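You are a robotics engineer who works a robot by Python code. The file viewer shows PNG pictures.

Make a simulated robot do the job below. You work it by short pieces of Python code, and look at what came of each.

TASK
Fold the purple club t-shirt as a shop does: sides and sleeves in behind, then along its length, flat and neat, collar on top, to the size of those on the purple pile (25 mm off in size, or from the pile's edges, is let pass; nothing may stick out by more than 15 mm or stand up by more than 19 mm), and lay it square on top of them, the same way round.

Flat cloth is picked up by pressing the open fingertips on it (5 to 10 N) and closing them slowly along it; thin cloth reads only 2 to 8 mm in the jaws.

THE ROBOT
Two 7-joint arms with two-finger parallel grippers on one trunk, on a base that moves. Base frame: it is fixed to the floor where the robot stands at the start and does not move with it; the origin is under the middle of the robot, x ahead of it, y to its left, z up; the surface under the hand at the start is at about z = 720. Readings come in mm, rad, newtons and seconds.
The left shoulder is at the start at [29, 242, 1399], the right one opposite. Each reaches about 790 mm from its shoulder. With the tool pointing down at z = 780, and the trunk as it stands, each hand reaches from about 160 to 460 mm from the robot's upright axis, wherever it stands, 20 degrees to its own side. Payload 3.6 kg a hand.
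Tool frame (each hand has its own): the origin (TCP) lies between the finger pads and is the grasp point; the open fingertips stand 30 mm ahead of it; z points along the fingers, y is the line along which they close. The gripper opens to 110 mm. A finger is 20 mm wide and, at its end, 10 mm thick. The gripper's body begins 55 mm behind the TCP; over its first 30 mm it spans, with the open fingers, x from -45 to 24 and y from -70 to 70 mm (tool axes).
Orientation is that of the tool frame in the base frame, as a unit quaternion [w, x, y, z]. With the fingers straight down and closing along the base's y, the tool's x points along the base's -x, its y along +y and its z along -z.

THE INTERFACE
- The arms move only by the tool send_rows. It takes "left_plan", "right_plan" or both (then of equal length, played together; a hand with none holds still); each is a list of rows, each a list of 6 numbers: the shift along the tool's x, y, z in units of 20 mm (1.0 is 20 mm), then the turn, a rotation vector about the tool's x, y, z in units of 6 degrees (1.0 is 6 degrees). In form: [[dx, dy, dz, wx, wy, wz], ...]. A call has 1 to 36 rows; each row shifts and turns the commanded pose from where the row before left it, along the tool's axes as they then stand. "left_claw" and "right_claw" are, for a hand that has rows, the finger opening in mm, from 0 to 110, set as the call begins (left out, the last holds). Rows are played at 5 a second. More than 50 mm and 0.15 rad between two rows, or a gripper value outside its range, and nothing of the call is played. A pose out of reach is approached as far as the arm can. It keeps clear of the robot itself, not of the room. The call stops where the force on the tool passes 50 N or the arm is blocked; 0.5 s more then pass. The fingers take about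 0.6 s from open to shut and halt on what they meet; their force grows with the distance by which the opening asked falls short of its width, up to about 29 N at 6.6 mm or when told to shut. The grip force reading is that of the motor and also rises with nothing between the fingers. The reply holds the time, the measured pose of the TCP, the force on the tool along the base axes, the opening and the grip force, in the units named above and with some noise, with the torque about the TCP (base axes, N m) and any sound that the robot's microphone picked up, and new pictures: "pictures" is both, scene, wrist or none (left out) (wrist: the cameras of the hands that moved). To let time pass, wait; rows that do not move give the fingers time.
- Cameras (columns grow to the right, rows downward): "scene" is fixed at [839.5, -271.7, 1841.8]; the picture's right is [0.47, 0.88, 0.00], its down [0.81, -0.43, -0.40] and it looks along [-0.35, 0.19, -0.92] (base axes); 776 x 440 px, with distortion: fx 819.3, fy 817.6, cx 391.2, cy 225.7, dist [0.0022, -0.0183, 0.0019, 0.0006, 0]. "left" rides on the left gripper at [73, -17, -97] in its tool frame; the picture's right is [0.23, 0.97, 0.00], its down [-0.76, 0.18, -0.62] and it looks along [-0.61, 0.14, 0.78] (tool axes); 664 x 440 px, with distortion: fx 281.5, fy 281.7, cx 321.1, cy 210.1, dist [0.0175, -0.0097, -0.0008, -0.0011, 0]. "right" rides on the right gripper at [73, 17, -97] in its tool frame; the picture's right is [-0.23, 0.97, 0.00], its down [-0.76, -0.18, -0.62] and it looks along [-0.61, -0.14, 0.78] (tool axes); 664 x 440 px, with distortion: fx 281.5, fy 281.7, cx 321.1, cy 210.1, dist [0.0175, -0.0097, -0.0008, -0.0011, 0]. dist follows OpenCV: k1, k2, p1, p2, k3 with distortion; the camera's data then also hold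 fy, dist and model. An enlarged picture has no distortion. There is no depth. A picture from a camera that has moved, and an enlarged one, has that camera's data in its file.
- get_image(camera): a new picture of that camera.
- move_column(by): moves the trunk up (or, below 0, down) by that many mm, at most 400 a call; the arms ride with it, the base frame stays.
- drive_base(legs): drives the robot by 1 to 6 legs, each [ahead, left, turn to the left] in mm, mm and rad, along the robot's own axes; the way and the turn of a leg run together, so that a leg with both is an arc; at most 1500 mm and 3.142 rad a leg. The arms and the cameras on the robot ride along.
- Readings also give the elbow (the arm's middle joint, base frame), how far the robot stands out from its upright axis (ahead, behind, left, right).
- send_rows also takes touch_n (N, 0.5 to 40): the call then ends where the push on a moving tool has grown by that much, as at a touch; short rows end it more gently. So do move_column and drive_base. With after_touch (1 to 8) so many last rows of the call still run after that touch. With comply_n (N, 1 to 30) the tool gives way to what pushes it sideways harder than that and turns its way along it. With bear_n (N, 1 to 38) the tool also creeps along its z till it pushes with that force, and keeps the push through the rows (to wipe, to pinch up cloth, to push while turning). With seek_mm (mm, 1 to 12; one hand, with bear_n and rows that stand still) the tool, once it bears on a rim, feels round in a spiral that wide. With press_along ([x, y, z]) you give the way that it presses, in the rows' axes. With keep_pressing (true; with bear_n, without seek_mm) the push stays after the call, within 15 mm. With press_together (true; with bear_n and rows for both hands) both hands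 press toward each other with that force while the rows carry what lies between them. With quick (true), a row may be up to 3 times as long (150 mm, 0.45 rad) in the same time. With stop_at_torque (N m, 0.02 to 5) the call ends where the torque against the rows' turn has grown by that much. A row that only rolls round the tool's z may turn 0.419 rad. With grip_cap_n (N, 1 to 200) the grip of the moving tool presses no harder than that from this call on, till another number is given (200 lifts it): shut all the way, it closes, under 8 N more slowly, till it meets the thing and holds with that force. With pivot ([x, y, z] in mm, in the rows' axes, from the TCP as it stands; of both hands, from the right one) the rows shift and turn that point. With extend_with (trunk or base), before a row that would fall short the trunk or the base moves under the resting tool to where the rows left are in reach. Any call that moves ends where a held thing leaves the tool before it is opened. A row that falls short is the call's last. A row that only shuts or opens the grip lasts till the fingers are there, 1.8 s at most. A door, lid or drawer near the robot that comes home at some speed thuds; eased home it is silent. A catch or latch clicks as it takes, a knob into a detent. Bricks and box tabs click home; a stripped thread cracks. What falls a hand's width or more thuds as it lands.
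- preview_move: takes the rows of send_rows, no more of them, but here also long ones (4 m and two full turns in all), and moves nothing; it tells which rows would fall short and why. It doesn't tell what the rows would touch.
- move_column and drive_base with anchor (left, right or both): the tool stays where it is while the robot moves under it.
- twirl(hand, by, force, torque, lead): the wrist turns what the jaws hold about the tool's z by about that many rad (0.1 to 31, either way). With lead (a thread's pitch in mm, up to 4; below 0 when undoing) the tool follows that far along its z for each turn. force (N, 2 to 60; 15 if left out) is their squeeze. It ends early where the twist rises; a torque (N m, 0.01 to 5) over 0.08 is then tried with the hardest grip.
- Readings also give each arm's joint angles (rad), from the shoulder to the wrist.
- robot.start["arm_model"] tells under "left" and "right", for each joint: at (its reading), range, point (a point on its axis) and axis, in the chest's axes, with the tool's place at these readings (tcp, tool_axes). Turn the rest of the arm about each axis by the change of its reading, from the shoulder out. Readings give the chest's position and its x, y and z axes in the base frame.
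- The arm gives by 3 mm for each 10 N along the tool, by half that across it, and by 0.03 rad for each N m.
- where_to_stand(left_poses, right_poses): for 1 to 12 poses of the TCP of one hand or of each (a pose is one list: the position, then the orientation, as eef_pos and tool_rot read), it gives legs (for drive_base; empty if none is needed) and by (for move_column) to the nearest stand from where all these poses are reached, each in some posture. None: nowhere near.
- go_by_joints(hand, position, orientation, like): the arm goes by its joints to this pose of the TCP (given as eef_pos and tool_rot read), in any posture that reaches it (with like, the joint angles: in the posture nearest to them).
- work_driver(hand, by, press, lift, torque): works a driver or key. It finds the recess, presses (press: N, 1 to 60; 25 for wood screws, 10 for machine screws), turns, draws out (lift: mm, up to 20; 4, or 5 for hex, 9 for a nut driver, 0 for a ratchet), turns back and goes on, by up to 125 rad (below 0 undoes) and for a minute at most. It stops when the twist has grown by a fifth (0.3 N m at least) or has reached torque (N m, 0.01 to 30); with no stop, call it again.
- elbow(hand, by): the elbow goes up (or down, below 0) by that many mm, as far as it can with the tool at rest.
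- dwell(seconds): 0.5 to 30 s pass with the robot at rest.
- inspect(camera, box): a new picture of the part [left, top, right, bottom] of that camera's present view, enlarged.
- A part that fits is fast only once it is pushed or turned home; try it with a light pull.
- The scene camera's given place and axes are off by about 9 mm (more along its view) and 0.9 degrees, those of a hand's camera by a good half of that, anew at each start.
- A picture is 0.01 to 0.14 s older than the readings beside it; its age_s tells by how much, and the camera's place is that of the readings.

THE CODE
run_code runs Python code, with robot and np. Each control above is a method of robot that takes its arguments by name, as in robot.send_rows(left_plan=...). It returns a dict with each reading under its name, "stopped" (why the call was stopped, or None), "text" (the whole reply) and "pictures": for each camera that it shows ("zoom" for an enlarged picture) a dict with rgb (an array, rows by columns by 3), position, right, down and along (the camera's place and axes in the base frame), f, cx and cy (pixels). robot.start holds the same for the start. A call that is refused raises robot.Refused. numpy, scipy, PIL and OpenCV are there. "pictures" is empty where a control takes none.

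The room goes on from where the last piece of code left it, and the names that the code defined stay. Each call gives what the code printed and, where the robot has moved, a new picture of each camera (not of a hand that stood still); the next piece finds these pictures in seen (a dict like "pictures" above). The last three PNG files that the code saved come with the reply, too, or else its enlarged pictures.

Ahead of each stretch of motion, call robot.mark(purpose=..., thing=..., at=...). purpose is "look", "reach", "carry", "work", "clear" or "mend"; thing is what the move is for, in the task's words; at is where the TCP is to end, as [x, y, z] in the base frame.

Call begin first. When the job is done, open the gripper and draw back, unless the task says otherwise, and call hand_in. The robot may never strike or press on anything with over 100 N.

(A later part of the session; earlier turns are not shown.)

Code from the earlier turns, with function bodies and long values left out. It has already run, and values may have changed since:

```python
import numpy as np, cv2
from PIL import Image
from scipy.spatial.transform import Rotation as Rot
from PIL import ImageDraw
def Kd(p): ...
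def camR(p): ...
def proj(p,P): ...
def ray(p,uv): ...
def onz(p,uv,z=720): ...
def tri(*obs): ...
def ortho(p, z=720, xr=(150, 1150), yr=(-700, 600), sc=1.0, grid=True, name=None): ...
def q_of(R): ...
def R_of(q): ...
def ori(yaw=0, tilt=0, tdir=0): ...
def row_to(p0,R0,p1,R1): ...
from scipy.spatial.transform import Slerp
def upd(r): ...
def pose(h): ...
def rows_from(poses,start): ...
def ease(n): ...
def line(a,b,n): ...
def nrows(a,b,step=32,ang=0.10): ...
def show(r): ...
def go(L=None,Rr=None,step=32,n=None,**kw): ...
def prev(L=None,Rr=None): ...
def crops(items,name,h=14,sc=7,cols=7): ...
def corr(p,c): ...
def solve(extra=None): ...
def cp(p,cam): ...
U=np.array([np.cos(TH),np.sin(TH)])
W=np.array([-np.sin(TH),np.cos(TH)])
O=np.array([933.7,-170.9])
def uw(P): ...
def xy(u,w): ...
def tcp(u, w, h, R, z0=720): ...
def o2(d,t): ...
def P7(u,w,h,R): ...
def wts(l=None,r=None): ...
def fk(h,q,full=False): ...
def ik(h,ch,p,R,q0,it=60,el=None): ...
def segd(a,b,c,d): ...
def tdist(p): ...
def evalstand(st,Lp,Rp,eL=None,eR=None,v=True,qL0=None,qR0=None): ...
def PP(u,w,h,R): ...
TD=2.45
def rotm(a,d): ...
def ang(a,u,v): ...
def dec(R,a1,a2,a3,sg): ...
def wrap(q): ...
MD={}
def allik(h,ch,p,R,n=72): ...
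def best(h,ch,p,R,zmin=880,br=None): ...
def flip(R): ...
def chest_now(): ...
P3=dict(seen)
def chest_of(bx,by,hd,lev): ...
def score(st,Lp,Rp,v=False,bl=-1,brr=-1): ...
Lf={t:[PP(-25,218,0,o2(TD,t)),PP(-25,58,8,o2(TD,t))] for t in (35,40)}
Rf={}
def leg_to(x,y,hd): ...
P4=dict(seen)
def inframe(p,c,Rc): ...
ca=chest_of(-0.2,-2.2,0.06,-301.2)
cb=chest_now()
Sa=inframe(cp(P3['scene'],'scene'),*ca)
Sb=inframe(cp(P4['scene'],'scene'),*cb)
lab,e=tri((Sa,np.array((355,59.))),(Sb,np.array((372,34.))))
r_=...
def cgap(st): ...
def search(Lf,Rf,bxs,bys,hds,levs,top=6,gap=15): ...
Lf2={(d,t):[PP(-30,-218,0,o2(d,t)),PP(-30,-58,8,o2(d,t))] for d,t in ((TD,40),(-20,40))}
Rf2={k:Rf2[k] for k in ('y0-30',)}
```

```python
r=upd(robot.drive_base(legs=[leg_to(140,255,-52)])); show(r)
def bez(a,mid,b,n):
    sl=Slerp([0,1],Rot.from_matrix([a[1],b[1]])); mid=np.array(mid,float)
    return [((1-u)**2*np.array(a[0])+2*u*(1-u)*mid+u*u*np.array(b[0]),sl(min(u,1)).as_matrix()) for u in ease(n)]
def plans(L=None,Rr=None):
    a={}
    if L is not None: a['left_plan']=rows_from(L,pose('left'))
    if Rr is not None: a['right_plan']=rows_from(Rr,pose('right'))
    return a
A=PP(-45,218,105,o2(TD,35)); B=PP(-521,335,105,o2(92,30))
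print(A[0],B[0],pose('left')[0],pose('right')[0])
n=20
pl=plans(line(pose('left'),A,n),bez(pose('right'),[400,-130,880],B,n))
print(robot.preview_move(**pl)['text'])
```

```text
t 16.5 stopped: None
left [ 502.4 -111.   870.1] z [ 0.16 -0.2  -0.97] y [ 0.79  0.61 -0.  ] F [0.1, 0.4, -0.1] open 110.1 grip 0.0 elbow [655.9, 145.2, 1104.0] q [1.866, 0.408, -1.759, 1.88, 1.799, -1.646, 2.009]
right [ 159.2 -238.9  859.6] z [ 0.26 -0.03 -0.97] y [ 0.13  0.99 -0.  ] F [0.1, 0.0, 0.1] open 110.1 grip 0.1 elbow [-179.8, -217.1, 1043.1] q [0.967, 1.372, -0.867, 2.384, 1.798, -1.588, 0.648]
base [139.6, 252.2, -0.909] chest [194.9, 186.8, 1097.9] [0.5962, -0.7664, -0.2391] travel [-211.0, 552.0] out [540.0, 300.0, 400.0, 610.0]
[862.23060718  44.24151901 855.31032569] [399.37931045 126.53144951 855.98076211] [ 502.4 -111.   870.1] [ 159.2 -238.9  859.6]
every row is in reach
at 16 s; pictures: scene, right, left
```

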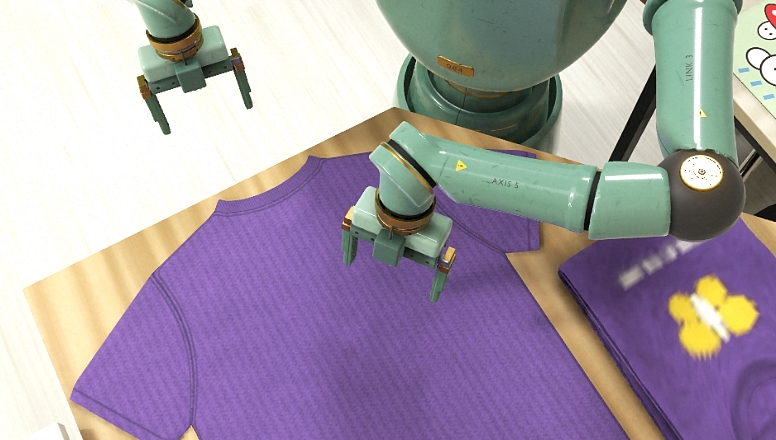

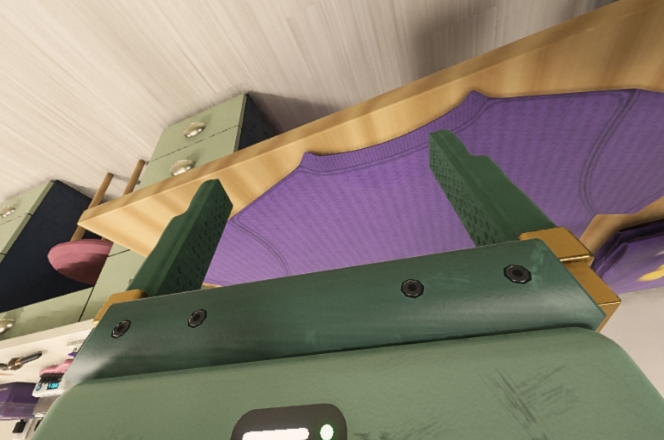

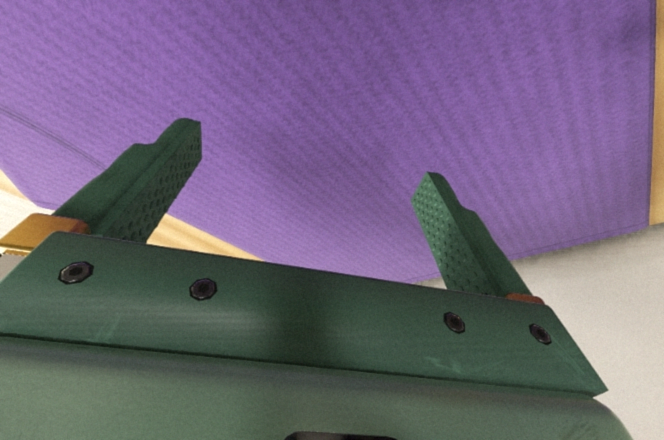

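```python
robot.mark(purpose='reach',thing='left hem corner and left sleeve of the purple t-shirt',at=[float(v) for v in A[0]])
r=upd(robot.send_rows(**pl,left_claw=44,right_claw=44)); show(r)
```

```text
t 20.9 stopped: None
left [861.1  42.8 855.1] z [ 0.57  0.02 -0.82] y [-0.04  1.    0.  ] F [-0.4, -0.1, -0.2] open 44.0 grip 0.0 elbow [709.8, 314.0, 1090.9] q [1.845, 0.979, -1.88, 1.597, 1.426, -1.595, 2.201]
right [398.8 125.9 856.2] z [-0.02  0.5  -0.87] y [-1.   -0.04 -0.  ] F [0.5, -0.1, -0.3] open 44.0 grip 0.0 elbow [203.0, -148.0, 911.0] q [1.157, -0.051, -1.3, 1.916, 2.005, -1.988, -0.031]
base [139.2, 251.9, -0.909] chest [194.0, 186.3, 1098.2] [0.5961, -0.7666, -0.2387] travel [-211.0, 552.0] out [650.0, 300.0, 560.0, 300.0]
["left joints allow a turn about the tool's z of: [5.236, -0.698]", "right joints allow a turn about the tool's z of: [1.571, -3.316]"]
at 21 s; pictures: scene, right, left
```

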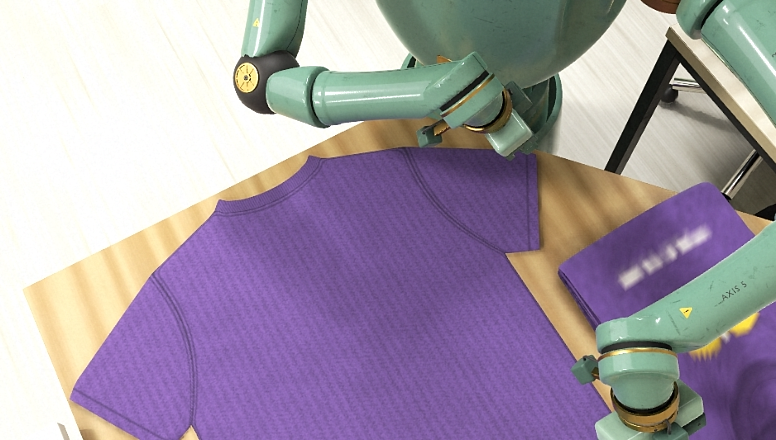

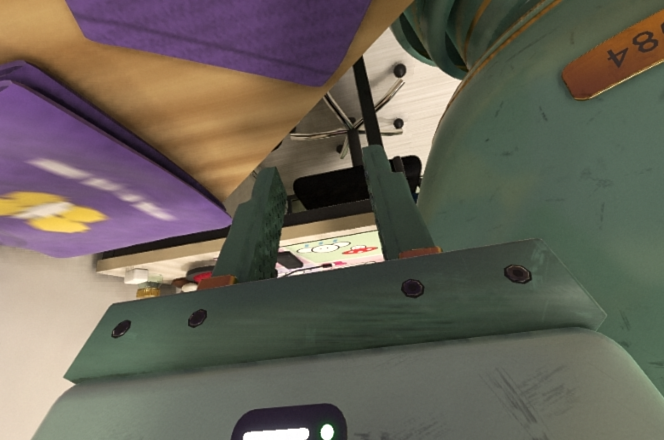

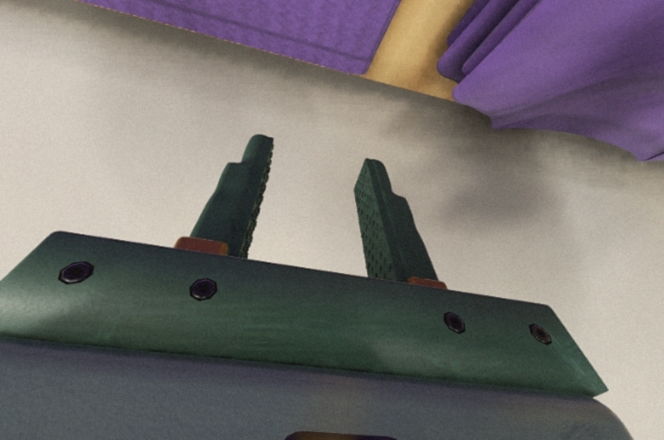

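```python
P5=dict(seen)
def at(cam,uv,z=722,p=None):
    P=onz(cp(p or seen[cam],cam),uv,z); return np.round(uw(P),1)
print('hemL',at('left',(363,74)),'sleeve tip',at('right',(322,85)),'sleeve low',at('right',(84,38)))
r=upd(robot.move_column(by=-66)); show(r)
```

```text
hemL [[  3.5 250.4]] sleeve tip [[-522.4  379.3]] sleeve low [[-385.3  296.1]]
t 22.2 stopped: None
left [861.2  44.4 791.6] z [ 0.57  0.02 -0.82] y [-0.04  1.   -0.  ] F [-0.1, -0.3, -0.1] open 44.0 grip 0.0 elbow [718.2, 328.0, 954.0] q [1.422, 1.058, -1.189, 1.742, 1.351, -1.923, 2.211]
right [398.  126.6 791.1] z [-0.02  0.5  -0.87] y [-1.   -0.04 -0.  ] F [0.5, 0.2, 0.0] open 44.0 grip 0.1 elbow [245.0, -212.0, 935.0] q [1.607, -0.028, -1.599, 1.988, 1.972, -1.435, -0.134]
base [139.1, 252.0, -0.909] chest [211.5, 163.8, 1031.0] [0.5817, -0.748, -0.3196] travel [-145.0, 618.0] out [650.0, 300.0, 570.0, 300.0]
at 22 s; pictures: scene, right, left
```

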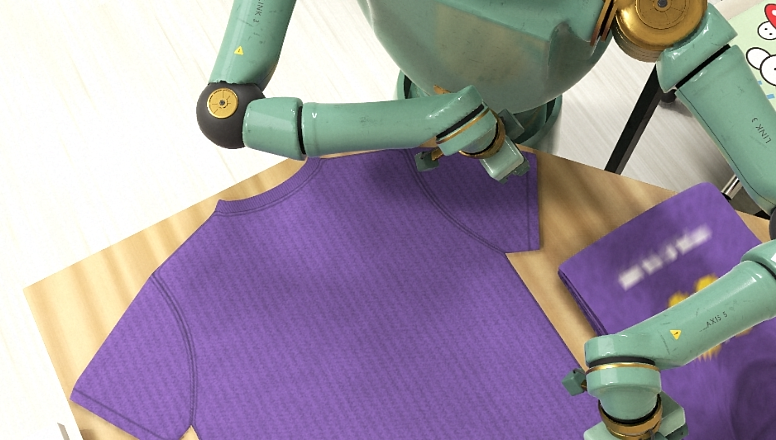

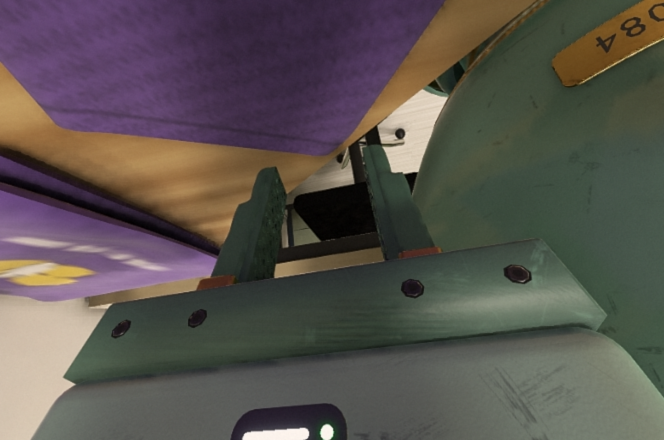

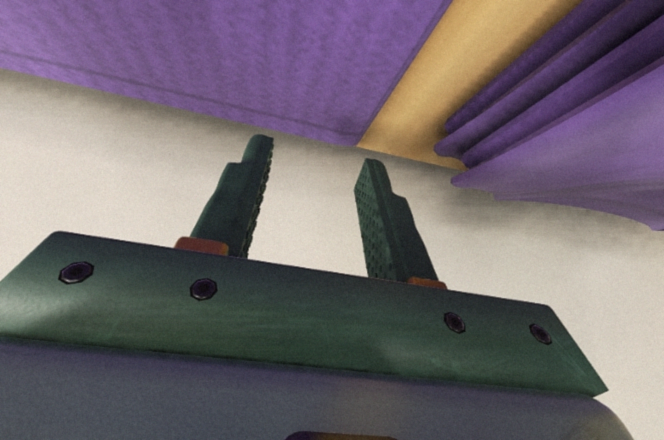

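```python
print('hemL',at('left',(358,146)),'sleeve tip',at('right',(331,155)),'sleeve low',at('right',(62,129)))
A=PP(-20,218,7,o2(TD,35)); B=PP(-513,353,7,o2(92.45,30))
robot.mark(purpose='reach',thing='left hem corner and left sleeve of the purple t-shirt',at=[float(v) for v in A[0]])
r=go(A,B,n=5)
Z=[0,0,0,0,0,0]
r=upd(robot.send_rows(left_plan=[Z]*5,right_plan=[Z]*5,bear_n=7,press_along=[0.54,0,0.84])); show(r)
def tipof(h):
    p,R=pose(h); t=p+30*R[:,2]
    return np.r_[uw(t),t[2]-10*abs(R[2,0])-5*abs(R[2,1])].round(1)
print(tipof('left'),tipof('right'))
```

```text
hemL [[  4.4 253.6]] sleeve tip [[-521.6  385.5]] sleeve low [[-381.7  301.9]]
t 24.4 stopped: None
left [887.4  46.  755.9] z [ 0.57  0.02 -0.82] y [-0.04  1.   -0.  ] F [0.0, -0.2, -0.1] open 44.0 grip 0.0 elbow [715.0, 323.0, 941.0] q [1.368, 1.03, -1.194, 1.609, 1.236, -1.759, 2.093]
right [406.9 144.3 757.2] z [-0.02  0.5  -0.86] y [-1.   -0.03  0.  ] F [0.4, 0.1, -0.2] open 44.0 grip 0.0 elbow [252.0, -192.9, 912.0] q [1.529, -0.082, -1.656, 1.911, 1.881, -1.407, -0.162]
base [139.2, 251.9, -0.909] chest [212.3, 163.2, 1030.9] [0.5814, -0.7478, -0.3204] travel [-145.0, 618.0] out [660.0, 300.0, 570.0, 300.0]
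["left joints allow a turn about the tool's z of: [5.061, -0.873]", "right joints allow a turn about the tool's z of: [1.222, -2.967]"]
t 25.7 stopped: None
left [887.2  44.4 751.5] z [ 0.58  0.02 -0.81] y [-0.04  1.   -0.  ] F [-0.1, 1.2, 7.7] open 43.7 grip 0.1 elbow [714.0, 321.0, 939.0] q [1.36, 1.019, -1.197, 1.595, 1.216, -1.749, 2.091]
right [407.4 144.4 753.4] z [-0.02  0.5  -0.87] y [-1.   -0.04  0.  ] F [0.1, -0.7, 8.8] open 44.0 grip 0.1 elbow [252.1, -192.2, 909.9] q [1.522, -0.084, -1.662, 1.899, 1.88, -1.407, -0.18]
base [139.2, 251.9, -0.909] chest [211.0, 163.5, 1031.3] [0.5819, -0.7479, -0.3194] travel [-145.0, 618.0] out [660.0, 300.0, 560.0, 300.0]
["left joints allow a turn about the tool's z of: [5.061, -0.873]", "right joints allow a turn about the tool's z of: [1.222, -2.967]"]
[-19.9 217.1 721.3] [-512.4  352.5  722.4]
at 26 s; pictures: scene, right, left
```

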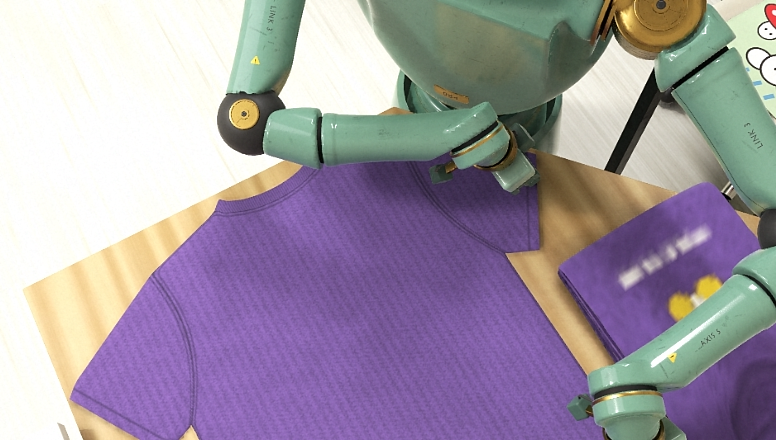

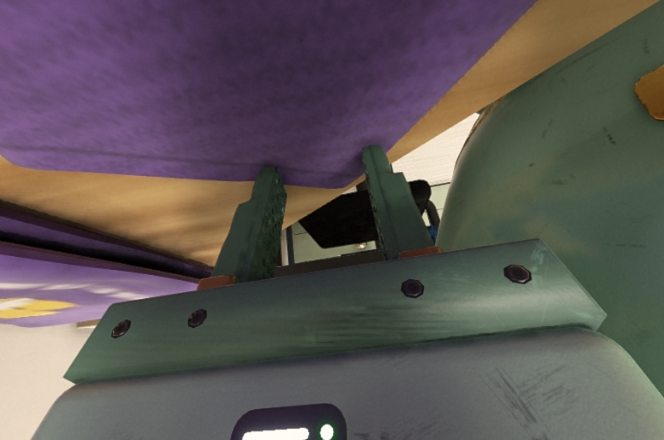

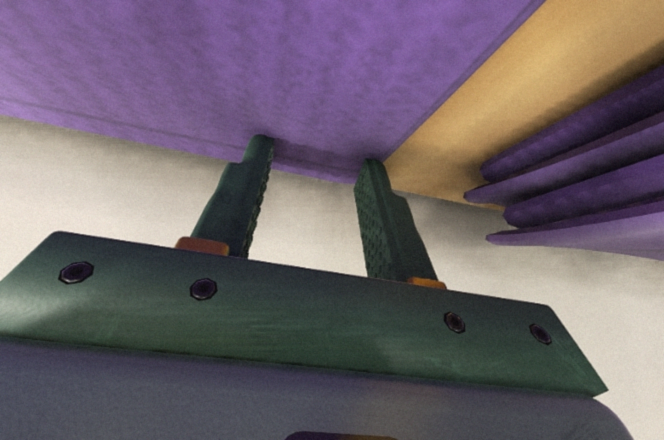

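```python
robot.mark(purpose='work',thing='pinch the left hem corner and left sleeve of the purple t-shirt',at=[float(v) for v in pose('left')[0]])
r=upd(robot.send_rows(left_plan=[Z]*8,right_plan=[Z]*8,bear_n=7,press_along=[0.54,0,0.84],left_claw=0,right_claw=0,grip_cap_n=25)); show(r)
print(tipof('left'),tipof('right'))
```

```text
t 28.8 stopped: None
left [887.1  44.  751.6] z [ 0.57  0.02 -0.82] y [-0.05  1.   -0.  ] F [-1.6, -1.3, 6.9] open 3.7 grip 23.8 elbow [713.9, 320.0, 938.8] q [1.36, 1.018, -1.194, 1.592, 1.227, -1.752, 2.091]
right [407.2 144.1 753.6] z [-0.02  0.5  -0.87] y [-1.   -0.04 -0.  ] F [0.8, 0.8, 5.0] open 3.7 grip 23.2 elbow [252.1, -192.2, 909.9] q [1.524, -0.084, -1.663, 1.902, 1.874, -1.405, -0.173]
base [139.2, 251.9, -0.909] chest [211.2, 163.3, 1031.2] [0.5818, -0.7479, -0.3197] travel [-145.0, 618.0] out [660.0, 300.0, 560.0, 300.0]
["left joints allow a turn about the tool's z of: [5.061, -0.873]", "right joints allow a turn about the tool's z of: [1.222, -2.967]"]
[-20.2 216.7 721.3] [-512.5  352.2  722.6]
at 29 s; pictures: scene, right, left
```

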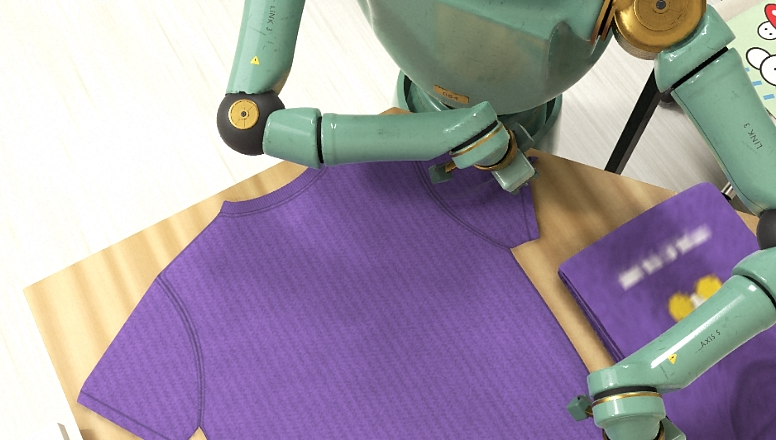

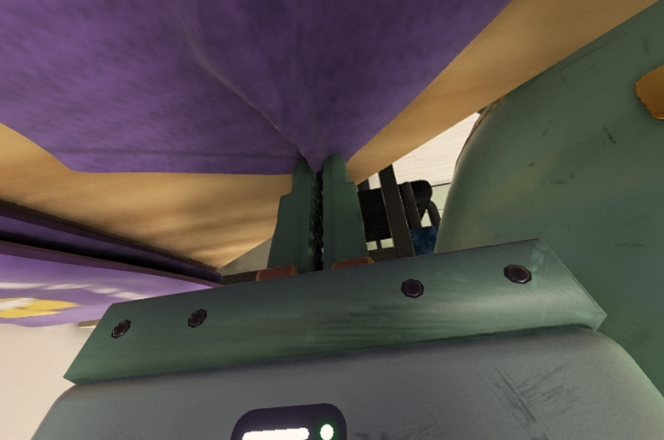

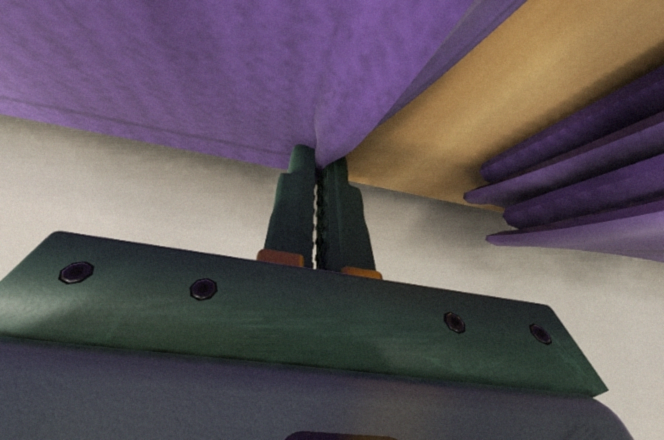

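```python
P6=dict(seen)
def zoom(cam,box): 
    z=robot.inspect(camera=cam,box=box)['pictures']['zoom']; return cp(z,cam)
def orthouw(p,z=722,ur=(-760,40),wr=(-420,640),sc=1.2,name=None,marks=()):
    us=np.arange(ur[1],ur[0],-1/sc); ws=np.arange(wr[1],wr[0],-1/sc)
    A,B=np.meshgrid(us,ws,indexing='ij'); XY=O+A.reshape(-1,1)*U+B.reshape(-1,1)*W
    uv=proj(p,np.c_[XY,np.full(len(XY),z)]).astype(np.float32)
    im=cv2.remap(p['rgb'],uv[:,0].reshape(A.shape),uv[:,1].reshape(A.shape),cv2.INTER_CUBIC)
    I=Image.fromarray(im); D=ImageDraw.Draw(I,'RGBA')
    for x in range(int(np.ceil(ur[0]/50)*50),ur[1],50):
        r=(ur[1]-x)*sc; D.line([(0,r),(I.width,r)],fill=(0,255,255,70 if x%100==0 else 30)); D.text((2,r),str(x),fill=(255,0,0,255))
    for y in range(int(np.ceil(wr[0]/50)*50),wr[1],50):
        c=(wr[1]-y)*sc; D.line([(c,0),(c,I.height)],fill=(0,255,255,70 if y%100==0 else 30)); D.text((c,2),str(y),fill=(255,0,0,255))
    for m in marks: D.line([((wr[1]-w)*sc,(ur[1]-u)*sc) for u,w in m],fill=(255,255,0,160))
    if name: I.save(name)
    return np.array(I)
half=[(0,248),(-413,250),(-393,297),(-527,381),(-641,212),(-684,93),(-701,76)]
OUTL=half+[(u,-w) for u,w in half[::-1]]+[half[0]]
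orthouw(cp(seen['scene'],'scene'),wr=(-420,440),sc=1.5,name='o.png',marks=[OUTL])
a=zoom('left',[250,90,400,200]); b=zoom('right',[250,90,400,200])
Image.fromarray(np.hstack([cv2.resize(a['rgb'],(664,440)),cv2.resize(b['rgb'],(664,440))])).save('z.png')
print(at('scene',(77.5,399)),at('scene',(201,426)),at('scene',(223,200)),at('scene',(510,248)),at('scene',(539,238)))
```

```text
[[-522.8 -372.2]] [[-405.  -240.2]] [[-697.4  -71.7]] [[-414.6  260.5]] [[-406.7  306.1]]
at 29 s; pictures: o.png, z.png
```

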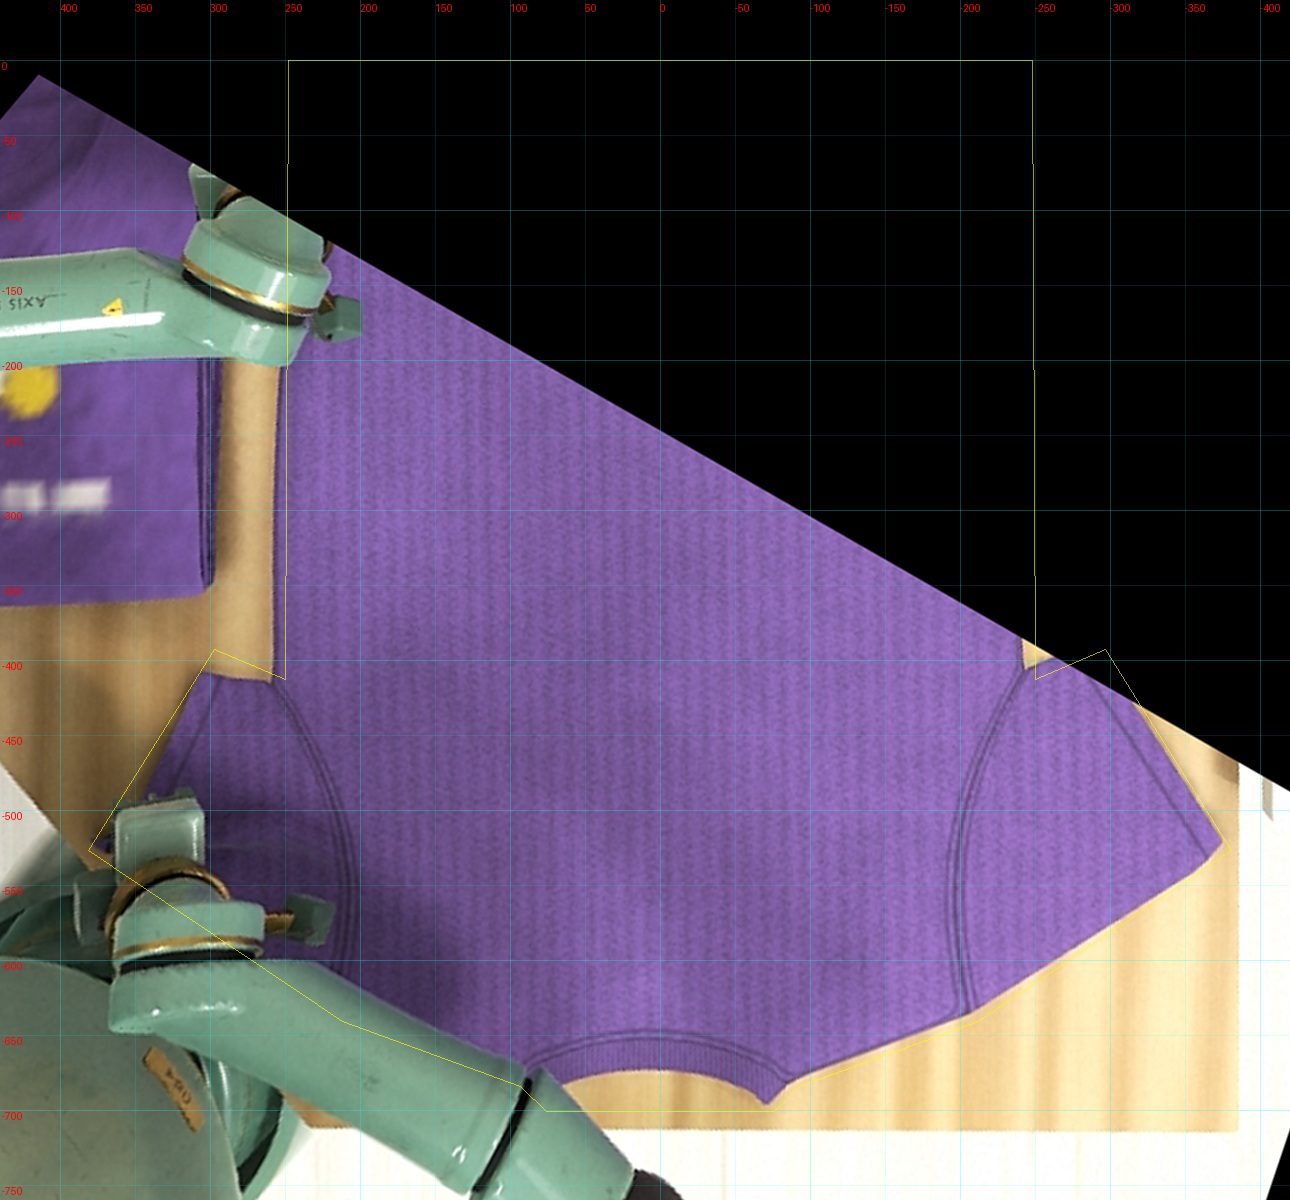

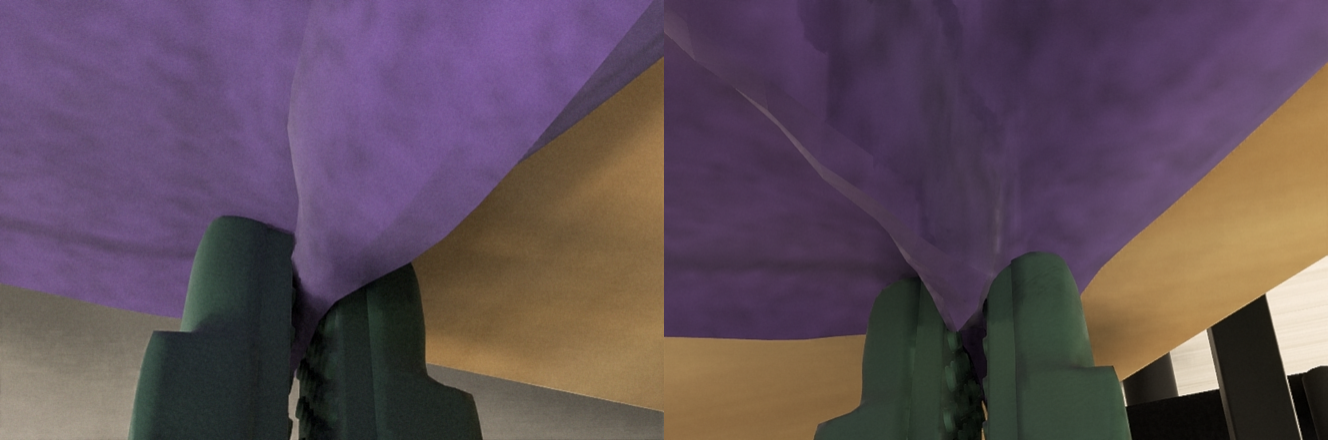

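```python
def arc(u0,u1,w0,w1,H,h0,h1,R0,R1,s0,s1,n,ez=True):
    sl=Slerp([0,1],Rot.from_matrix([R0,R1])); out=[]
    for e in (ease(n) if ez else np.arange(1,n+1)/n):
        s=s0+(s1-s0)*e; f=(1-np.cos(np.pi*s))/2; R=sl(min(max(s,0),1)).as_matrix()
        out.append(PP(u0+(u1-u0)*f,w0+(w1-w0)*f,h0+(h1-h0)*f+H*np.sin(np.pi*s),R))
    return out
aL=(-20,-21,217,88,50,2,12,o2(TD,35),o2(TD,35)); aR=(-512.5,-510,352,-34,155,3,14,o2(92.45,30),o2(92.45,42))
print(robot.preview_move(**plans(arc(*aL,0,1,30),arc(*aR,0,1,30)))['text'])
pl=plans(arc(*aL,0,0.7,20),arc(*aR,0,0.7,20))
robot.mark(purpose='work',thing='fold the left side and sleeve of the purple t-shirt in',at=[float(v) for v in arc(*aL,0,1,3)[-1][0]])
r=upd(robot.send_rows(**pl)); show(r); print(tipof('left'),tipof('right'))
```

```text
every row is in reach
t 33.3 stopped: None
left [891.1 -56.8 795.9] z [ 0.57  0.03 -0.82] y [-0.05  1.    0.01] F [0.0, 0.0, -0.1] open 3.7 grip 24.1 elbow [706.1, 216.9, 943.0] q [1.527, 0.702, -1.164, 1.262, 1.253, -1.892, 2.037]
right [ 423.3 -165.8  884.1] z [-0.03  0.62 -0.78] y [-1.   -0.05  0.  ] F [0.8, 0.2, -0.4] open 3.7 grip 23.6 elbow [142.1, -291.1, 991.1] q [1.761, 0.389, -1.339, 1.454, 2.768, -2.023, -0.73]
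base [139.2, 251.9, -0.909] chest [212.1, 163.0, 1031.0] [0.5814, -0.7478, -0.3206] travel [-145.0, 618.0] out [740.0, 300.0, 500.0, 400.0]
["left joints allow a turn about the tool's z of: [5.061, -1.047]", "right joints allow a turn about the tool's z of: [3.84, -2.793]"]
[-20.4 116.1 765.6] [-509.9   45.5  854.4]
at 34 s; pictures: scene, right, left
```

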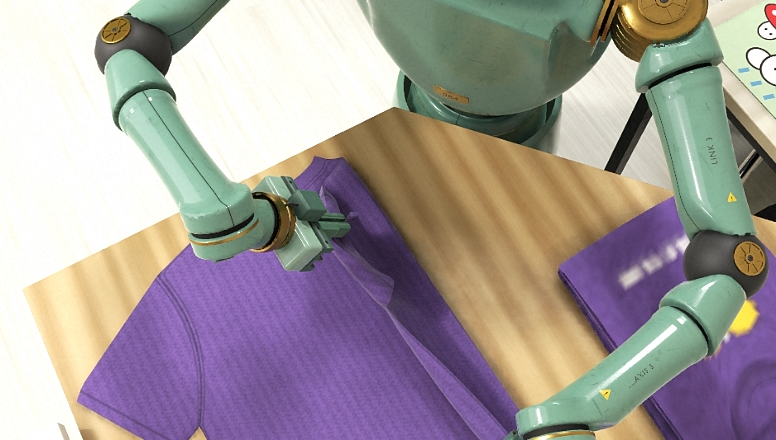

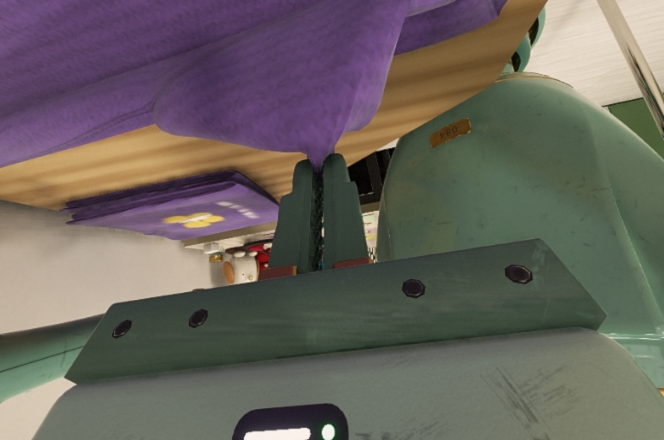

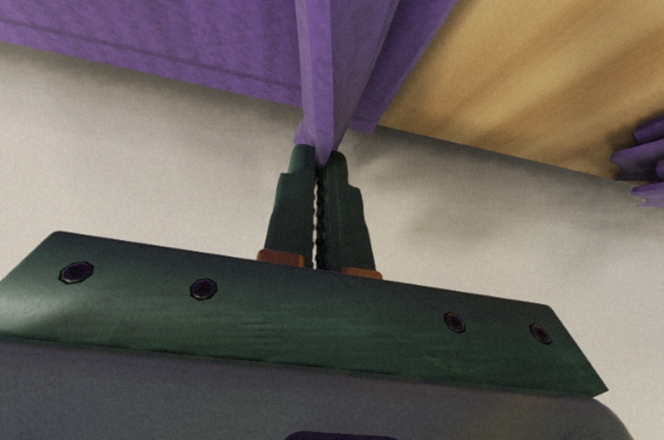

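```python
P7_=dict(seen)
zs=zoom('scene',[200,130,560,440])
orthouw(zs,wr=(-200,300),sc=1.5,name='o.png',marks=[[(-700,142),(0,151)]])
Image.fromarray(cv2.resize(zs['rgb'],None,fx=2,fy=2,interpolation=cv2.INTER_CUBIC)).save('z.png')
print(at('left',(374,131),724),at('left',(455,0),724),at('left',(0,41)))
print(at('scene',(77.5,399)),at('scene',(201,426)))
```

```text
[[ 11.5 157.4]] [[-79.5 153.2]] [[ 11.1 -64.3]]
[[-522.8 -372.2]] [[-405.  -240.2]]
at 34 s; pictures: o.png, z.png
```

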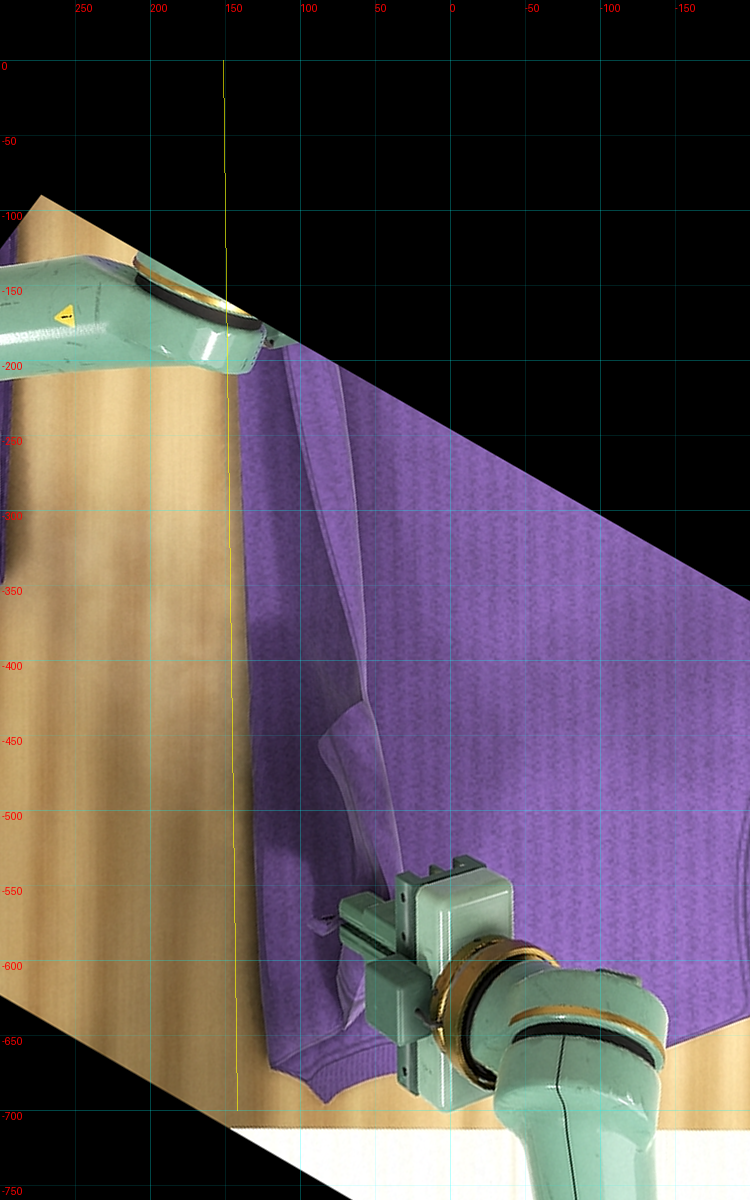

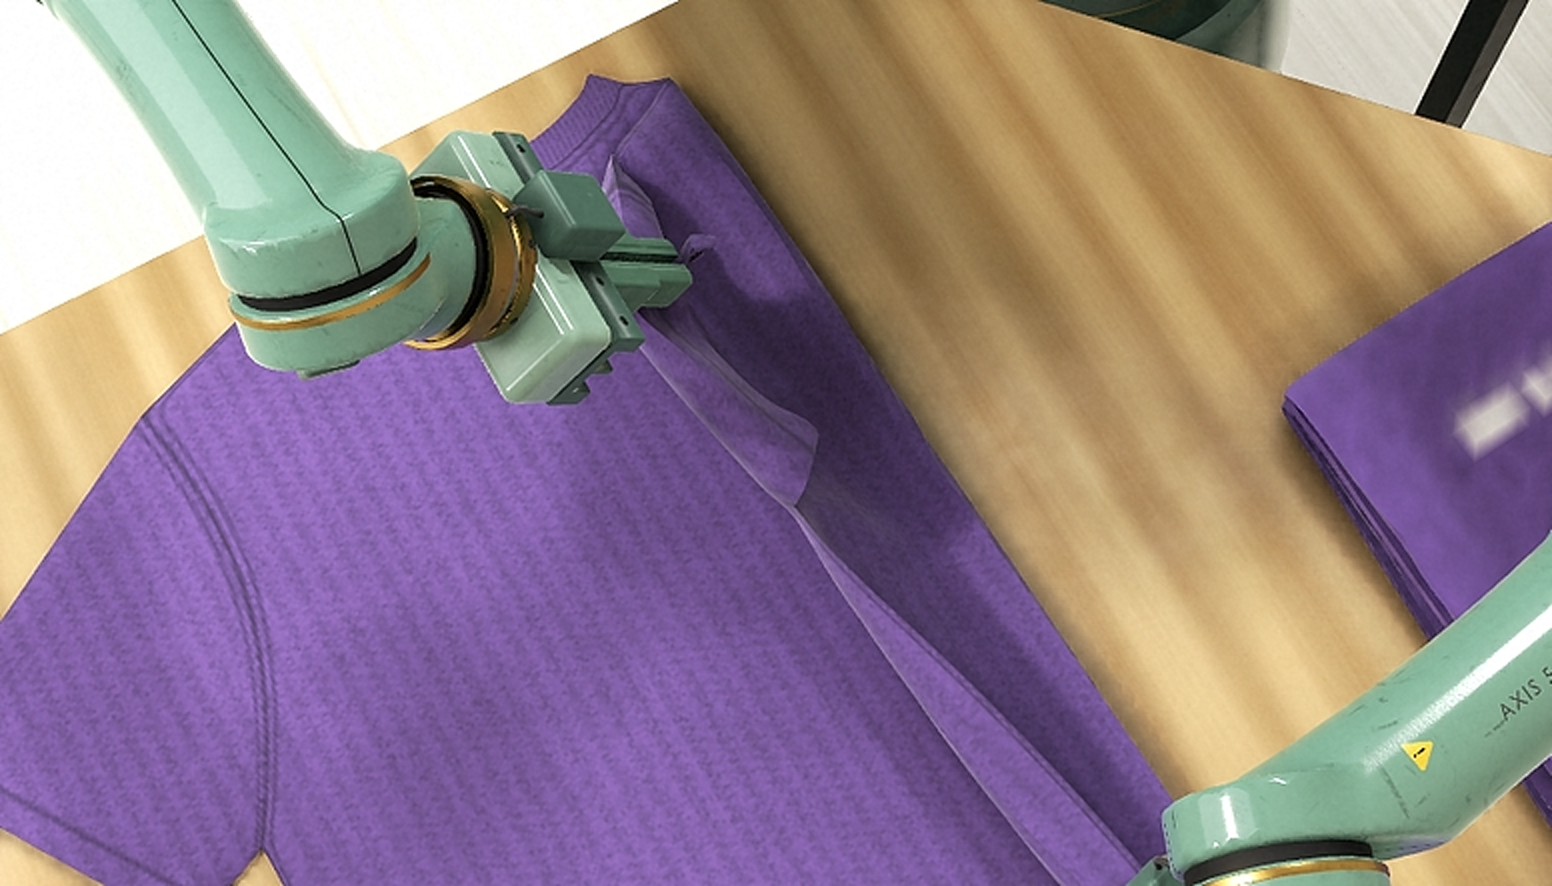

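```python
A=PP(-21,152,60,o2(TD,35)); B=PP(-516,160,192,o2(92.45,36))
prev(A,B)
robot.mark(purpose='mend',thing='left crease of the purple t-shirt',at=[float(v) for v in B[0]])
r=go(A,B,n=9); print(tipof('left'),tipof('right'))
zs=zoom('scene',[200,130,560,440])
orthouw(zs,wr=(-200,300),sc=1.5,name='o.png',marks=[[(-700,142),(0,151)]])
```

```text
every row is in reach
t 36.3 stopped: None
left [889.7 -20.7 810.4] z [ 0.57  0.02 -0.82] y [-0.04  1.    0.  ] F [-0.1, -0.2, -0.3] open 3.7 grip 24.0 elbow [716.2, 257.8, 950.8] q [1.518, 0.84, -1.164, 1.435, 1.328, -1.932, 2.077]
right [412.7 -50.8 941.9] z [-0.02  0.59 -0.81] y [-1.   -0.04 -0.01] F [0.9, 0.0, -0.5] open 3.7 grip 23.5 elbow [164.1, -284.0, 1024.1] q [1.868, 0.318, -1.309, 1.784, 2.697, -1.799, -0.449]
base [139.2, 251.9, -0.909] chest [212.1, 162.9, 1031.0] [0.5814, -0.7478, -0.3206] travel [-145.0, 618.0] out [720.0, 300.0, 530.0, 370.0]
["left joints allow a turn about the tool's z of: [5.061, -0.873]", "right joints allow a turn about the tool's z of: [3.84, -3.316]"]
[-20.4 151.9 780.1] [-515.2  159.9  911.7]
at 37 s; pictures: scene, right, left, o.png
```

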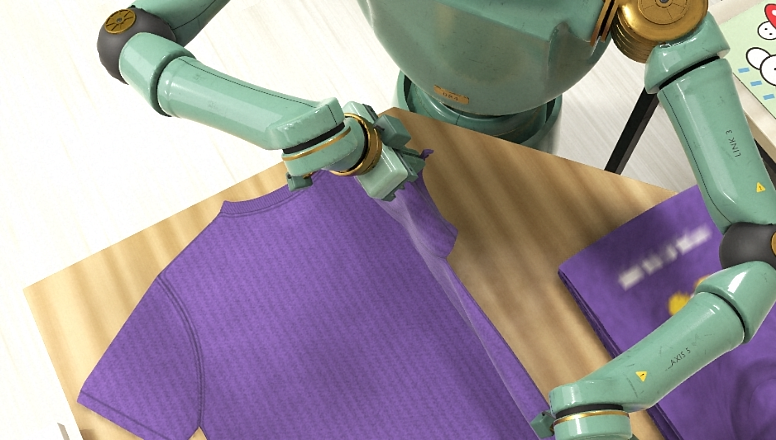

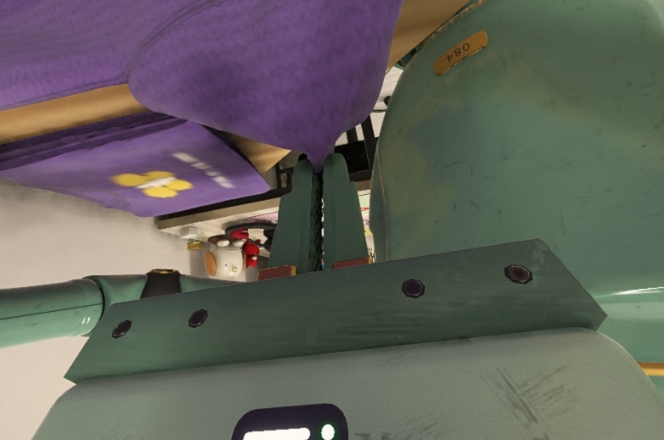

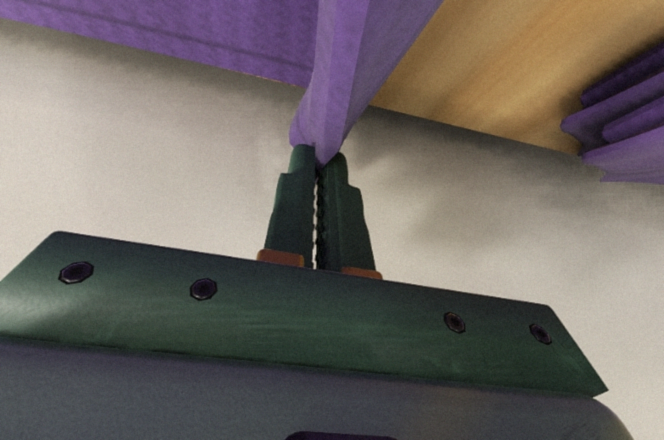

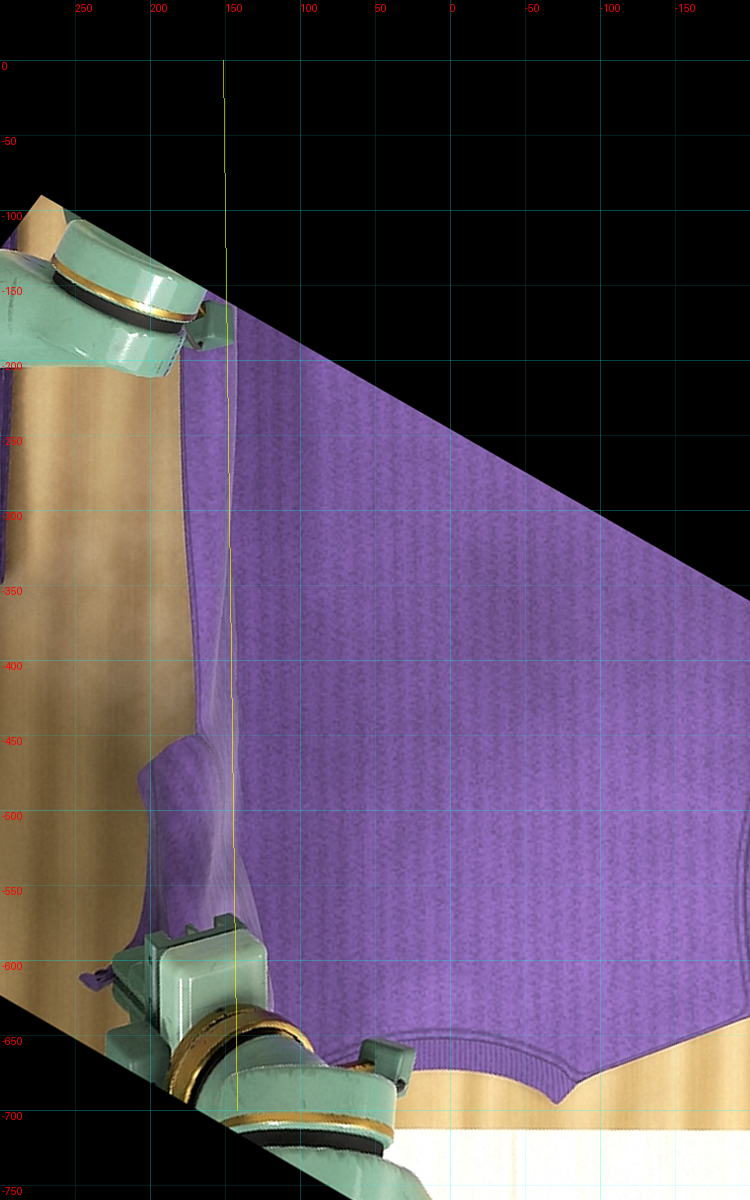

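```python
def poly(pts,n):
    # pts: list of (u,w,h,R); even pace along the way, eased at the ends
    X=np.array([p[:3] for p in pts],float); s=np.r_[0,np.cumsum(np.linalg.norm(np.diff(X,axis=0),axis=1)+1e-6)]; s/=s[-1]
    sl=Slerp(s,Rot.from_matrix([p[3] for p in pts]))
    return [PP(*[np.interp(e,s,X[:,k]) for k in range(3)],sl(min(e,1)).as_matrix()) for e in ease(n)]
Lp=poly([(-20.5,152,60,o2(TD,35)),(-21,147,53,o2(TD,35)),(-21,94,12,o2(TD,35))],18)
Rp=poly([(-515,160,192,o2(92.45,36)),(-515,150,176,o2(92.45,36)),(-512,-25,13,o2(92.45,42))],18)
pl=plans(Lp,Rp); print(robot.preview_move(**pl)['text'])
robot.mark(purpose='work',thing='fold the left side and sleeve of the purple t-shirt in',at=[float(v) for v in Rp[-1][0]])
r=upd(robot.send_rows(**pl)); show(r); print(tipof('left'),tipof('right'))
zs=zoom('scene',[200,130,560,440])
orthouw(zs,wr=(-200,300),sc=1.5,name='o.png',marks=[[(-700,142),(0,151)]])
Image.fromarray(cv2.resize(zs['rgb'],None,fx=2,fy=2,interpolation=cv2.INTER_CUBIC)).save('z.png')
```

```text
every row is in reach
t 41.0 stopped: None
left [890.7 -79.  762.5] z [ 0.58  0.02 -0.82] y [-0.04  1.   -0.  ] F [0.4, 0.3, 0.5] open 3.7 grip 23.9 elbow [695.0, 193.9, 932.1] q [1.506, 0.618, -1.197, 1.129, 1.161, -1.758, 1.984]
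right [ 422.7 -237.8  762.6] z [-0.03  0.66 -0.75] y [-1.   -0.04  0.  ] F [1.1, 0.6, 0.6] open 3.7 grip 23.3 elbow [155.2, -271.9, 928.9] q [1.555, 0.318, -1.319, 1.031, 2.656, -2.126, -1.073]
base [139.2, 251.9, -0.909] chest [212.0, 163.0, 1031.0] [0.5815, -0.7478, -0.3204] travel [-145.0, 618.0] out [760.0, 300.0, 470.0, 380.0]
["left joints allow a turn about the tool's z of: [5.061, -1.047]", "right joints allow a turn about the tool's z of: [4.189, -2.443]"]
[-21.7  93.5 732.2] [-513.5  -25.1  733.5]
at 41 s; pictures: scene, right, left, o.png, z.png
```

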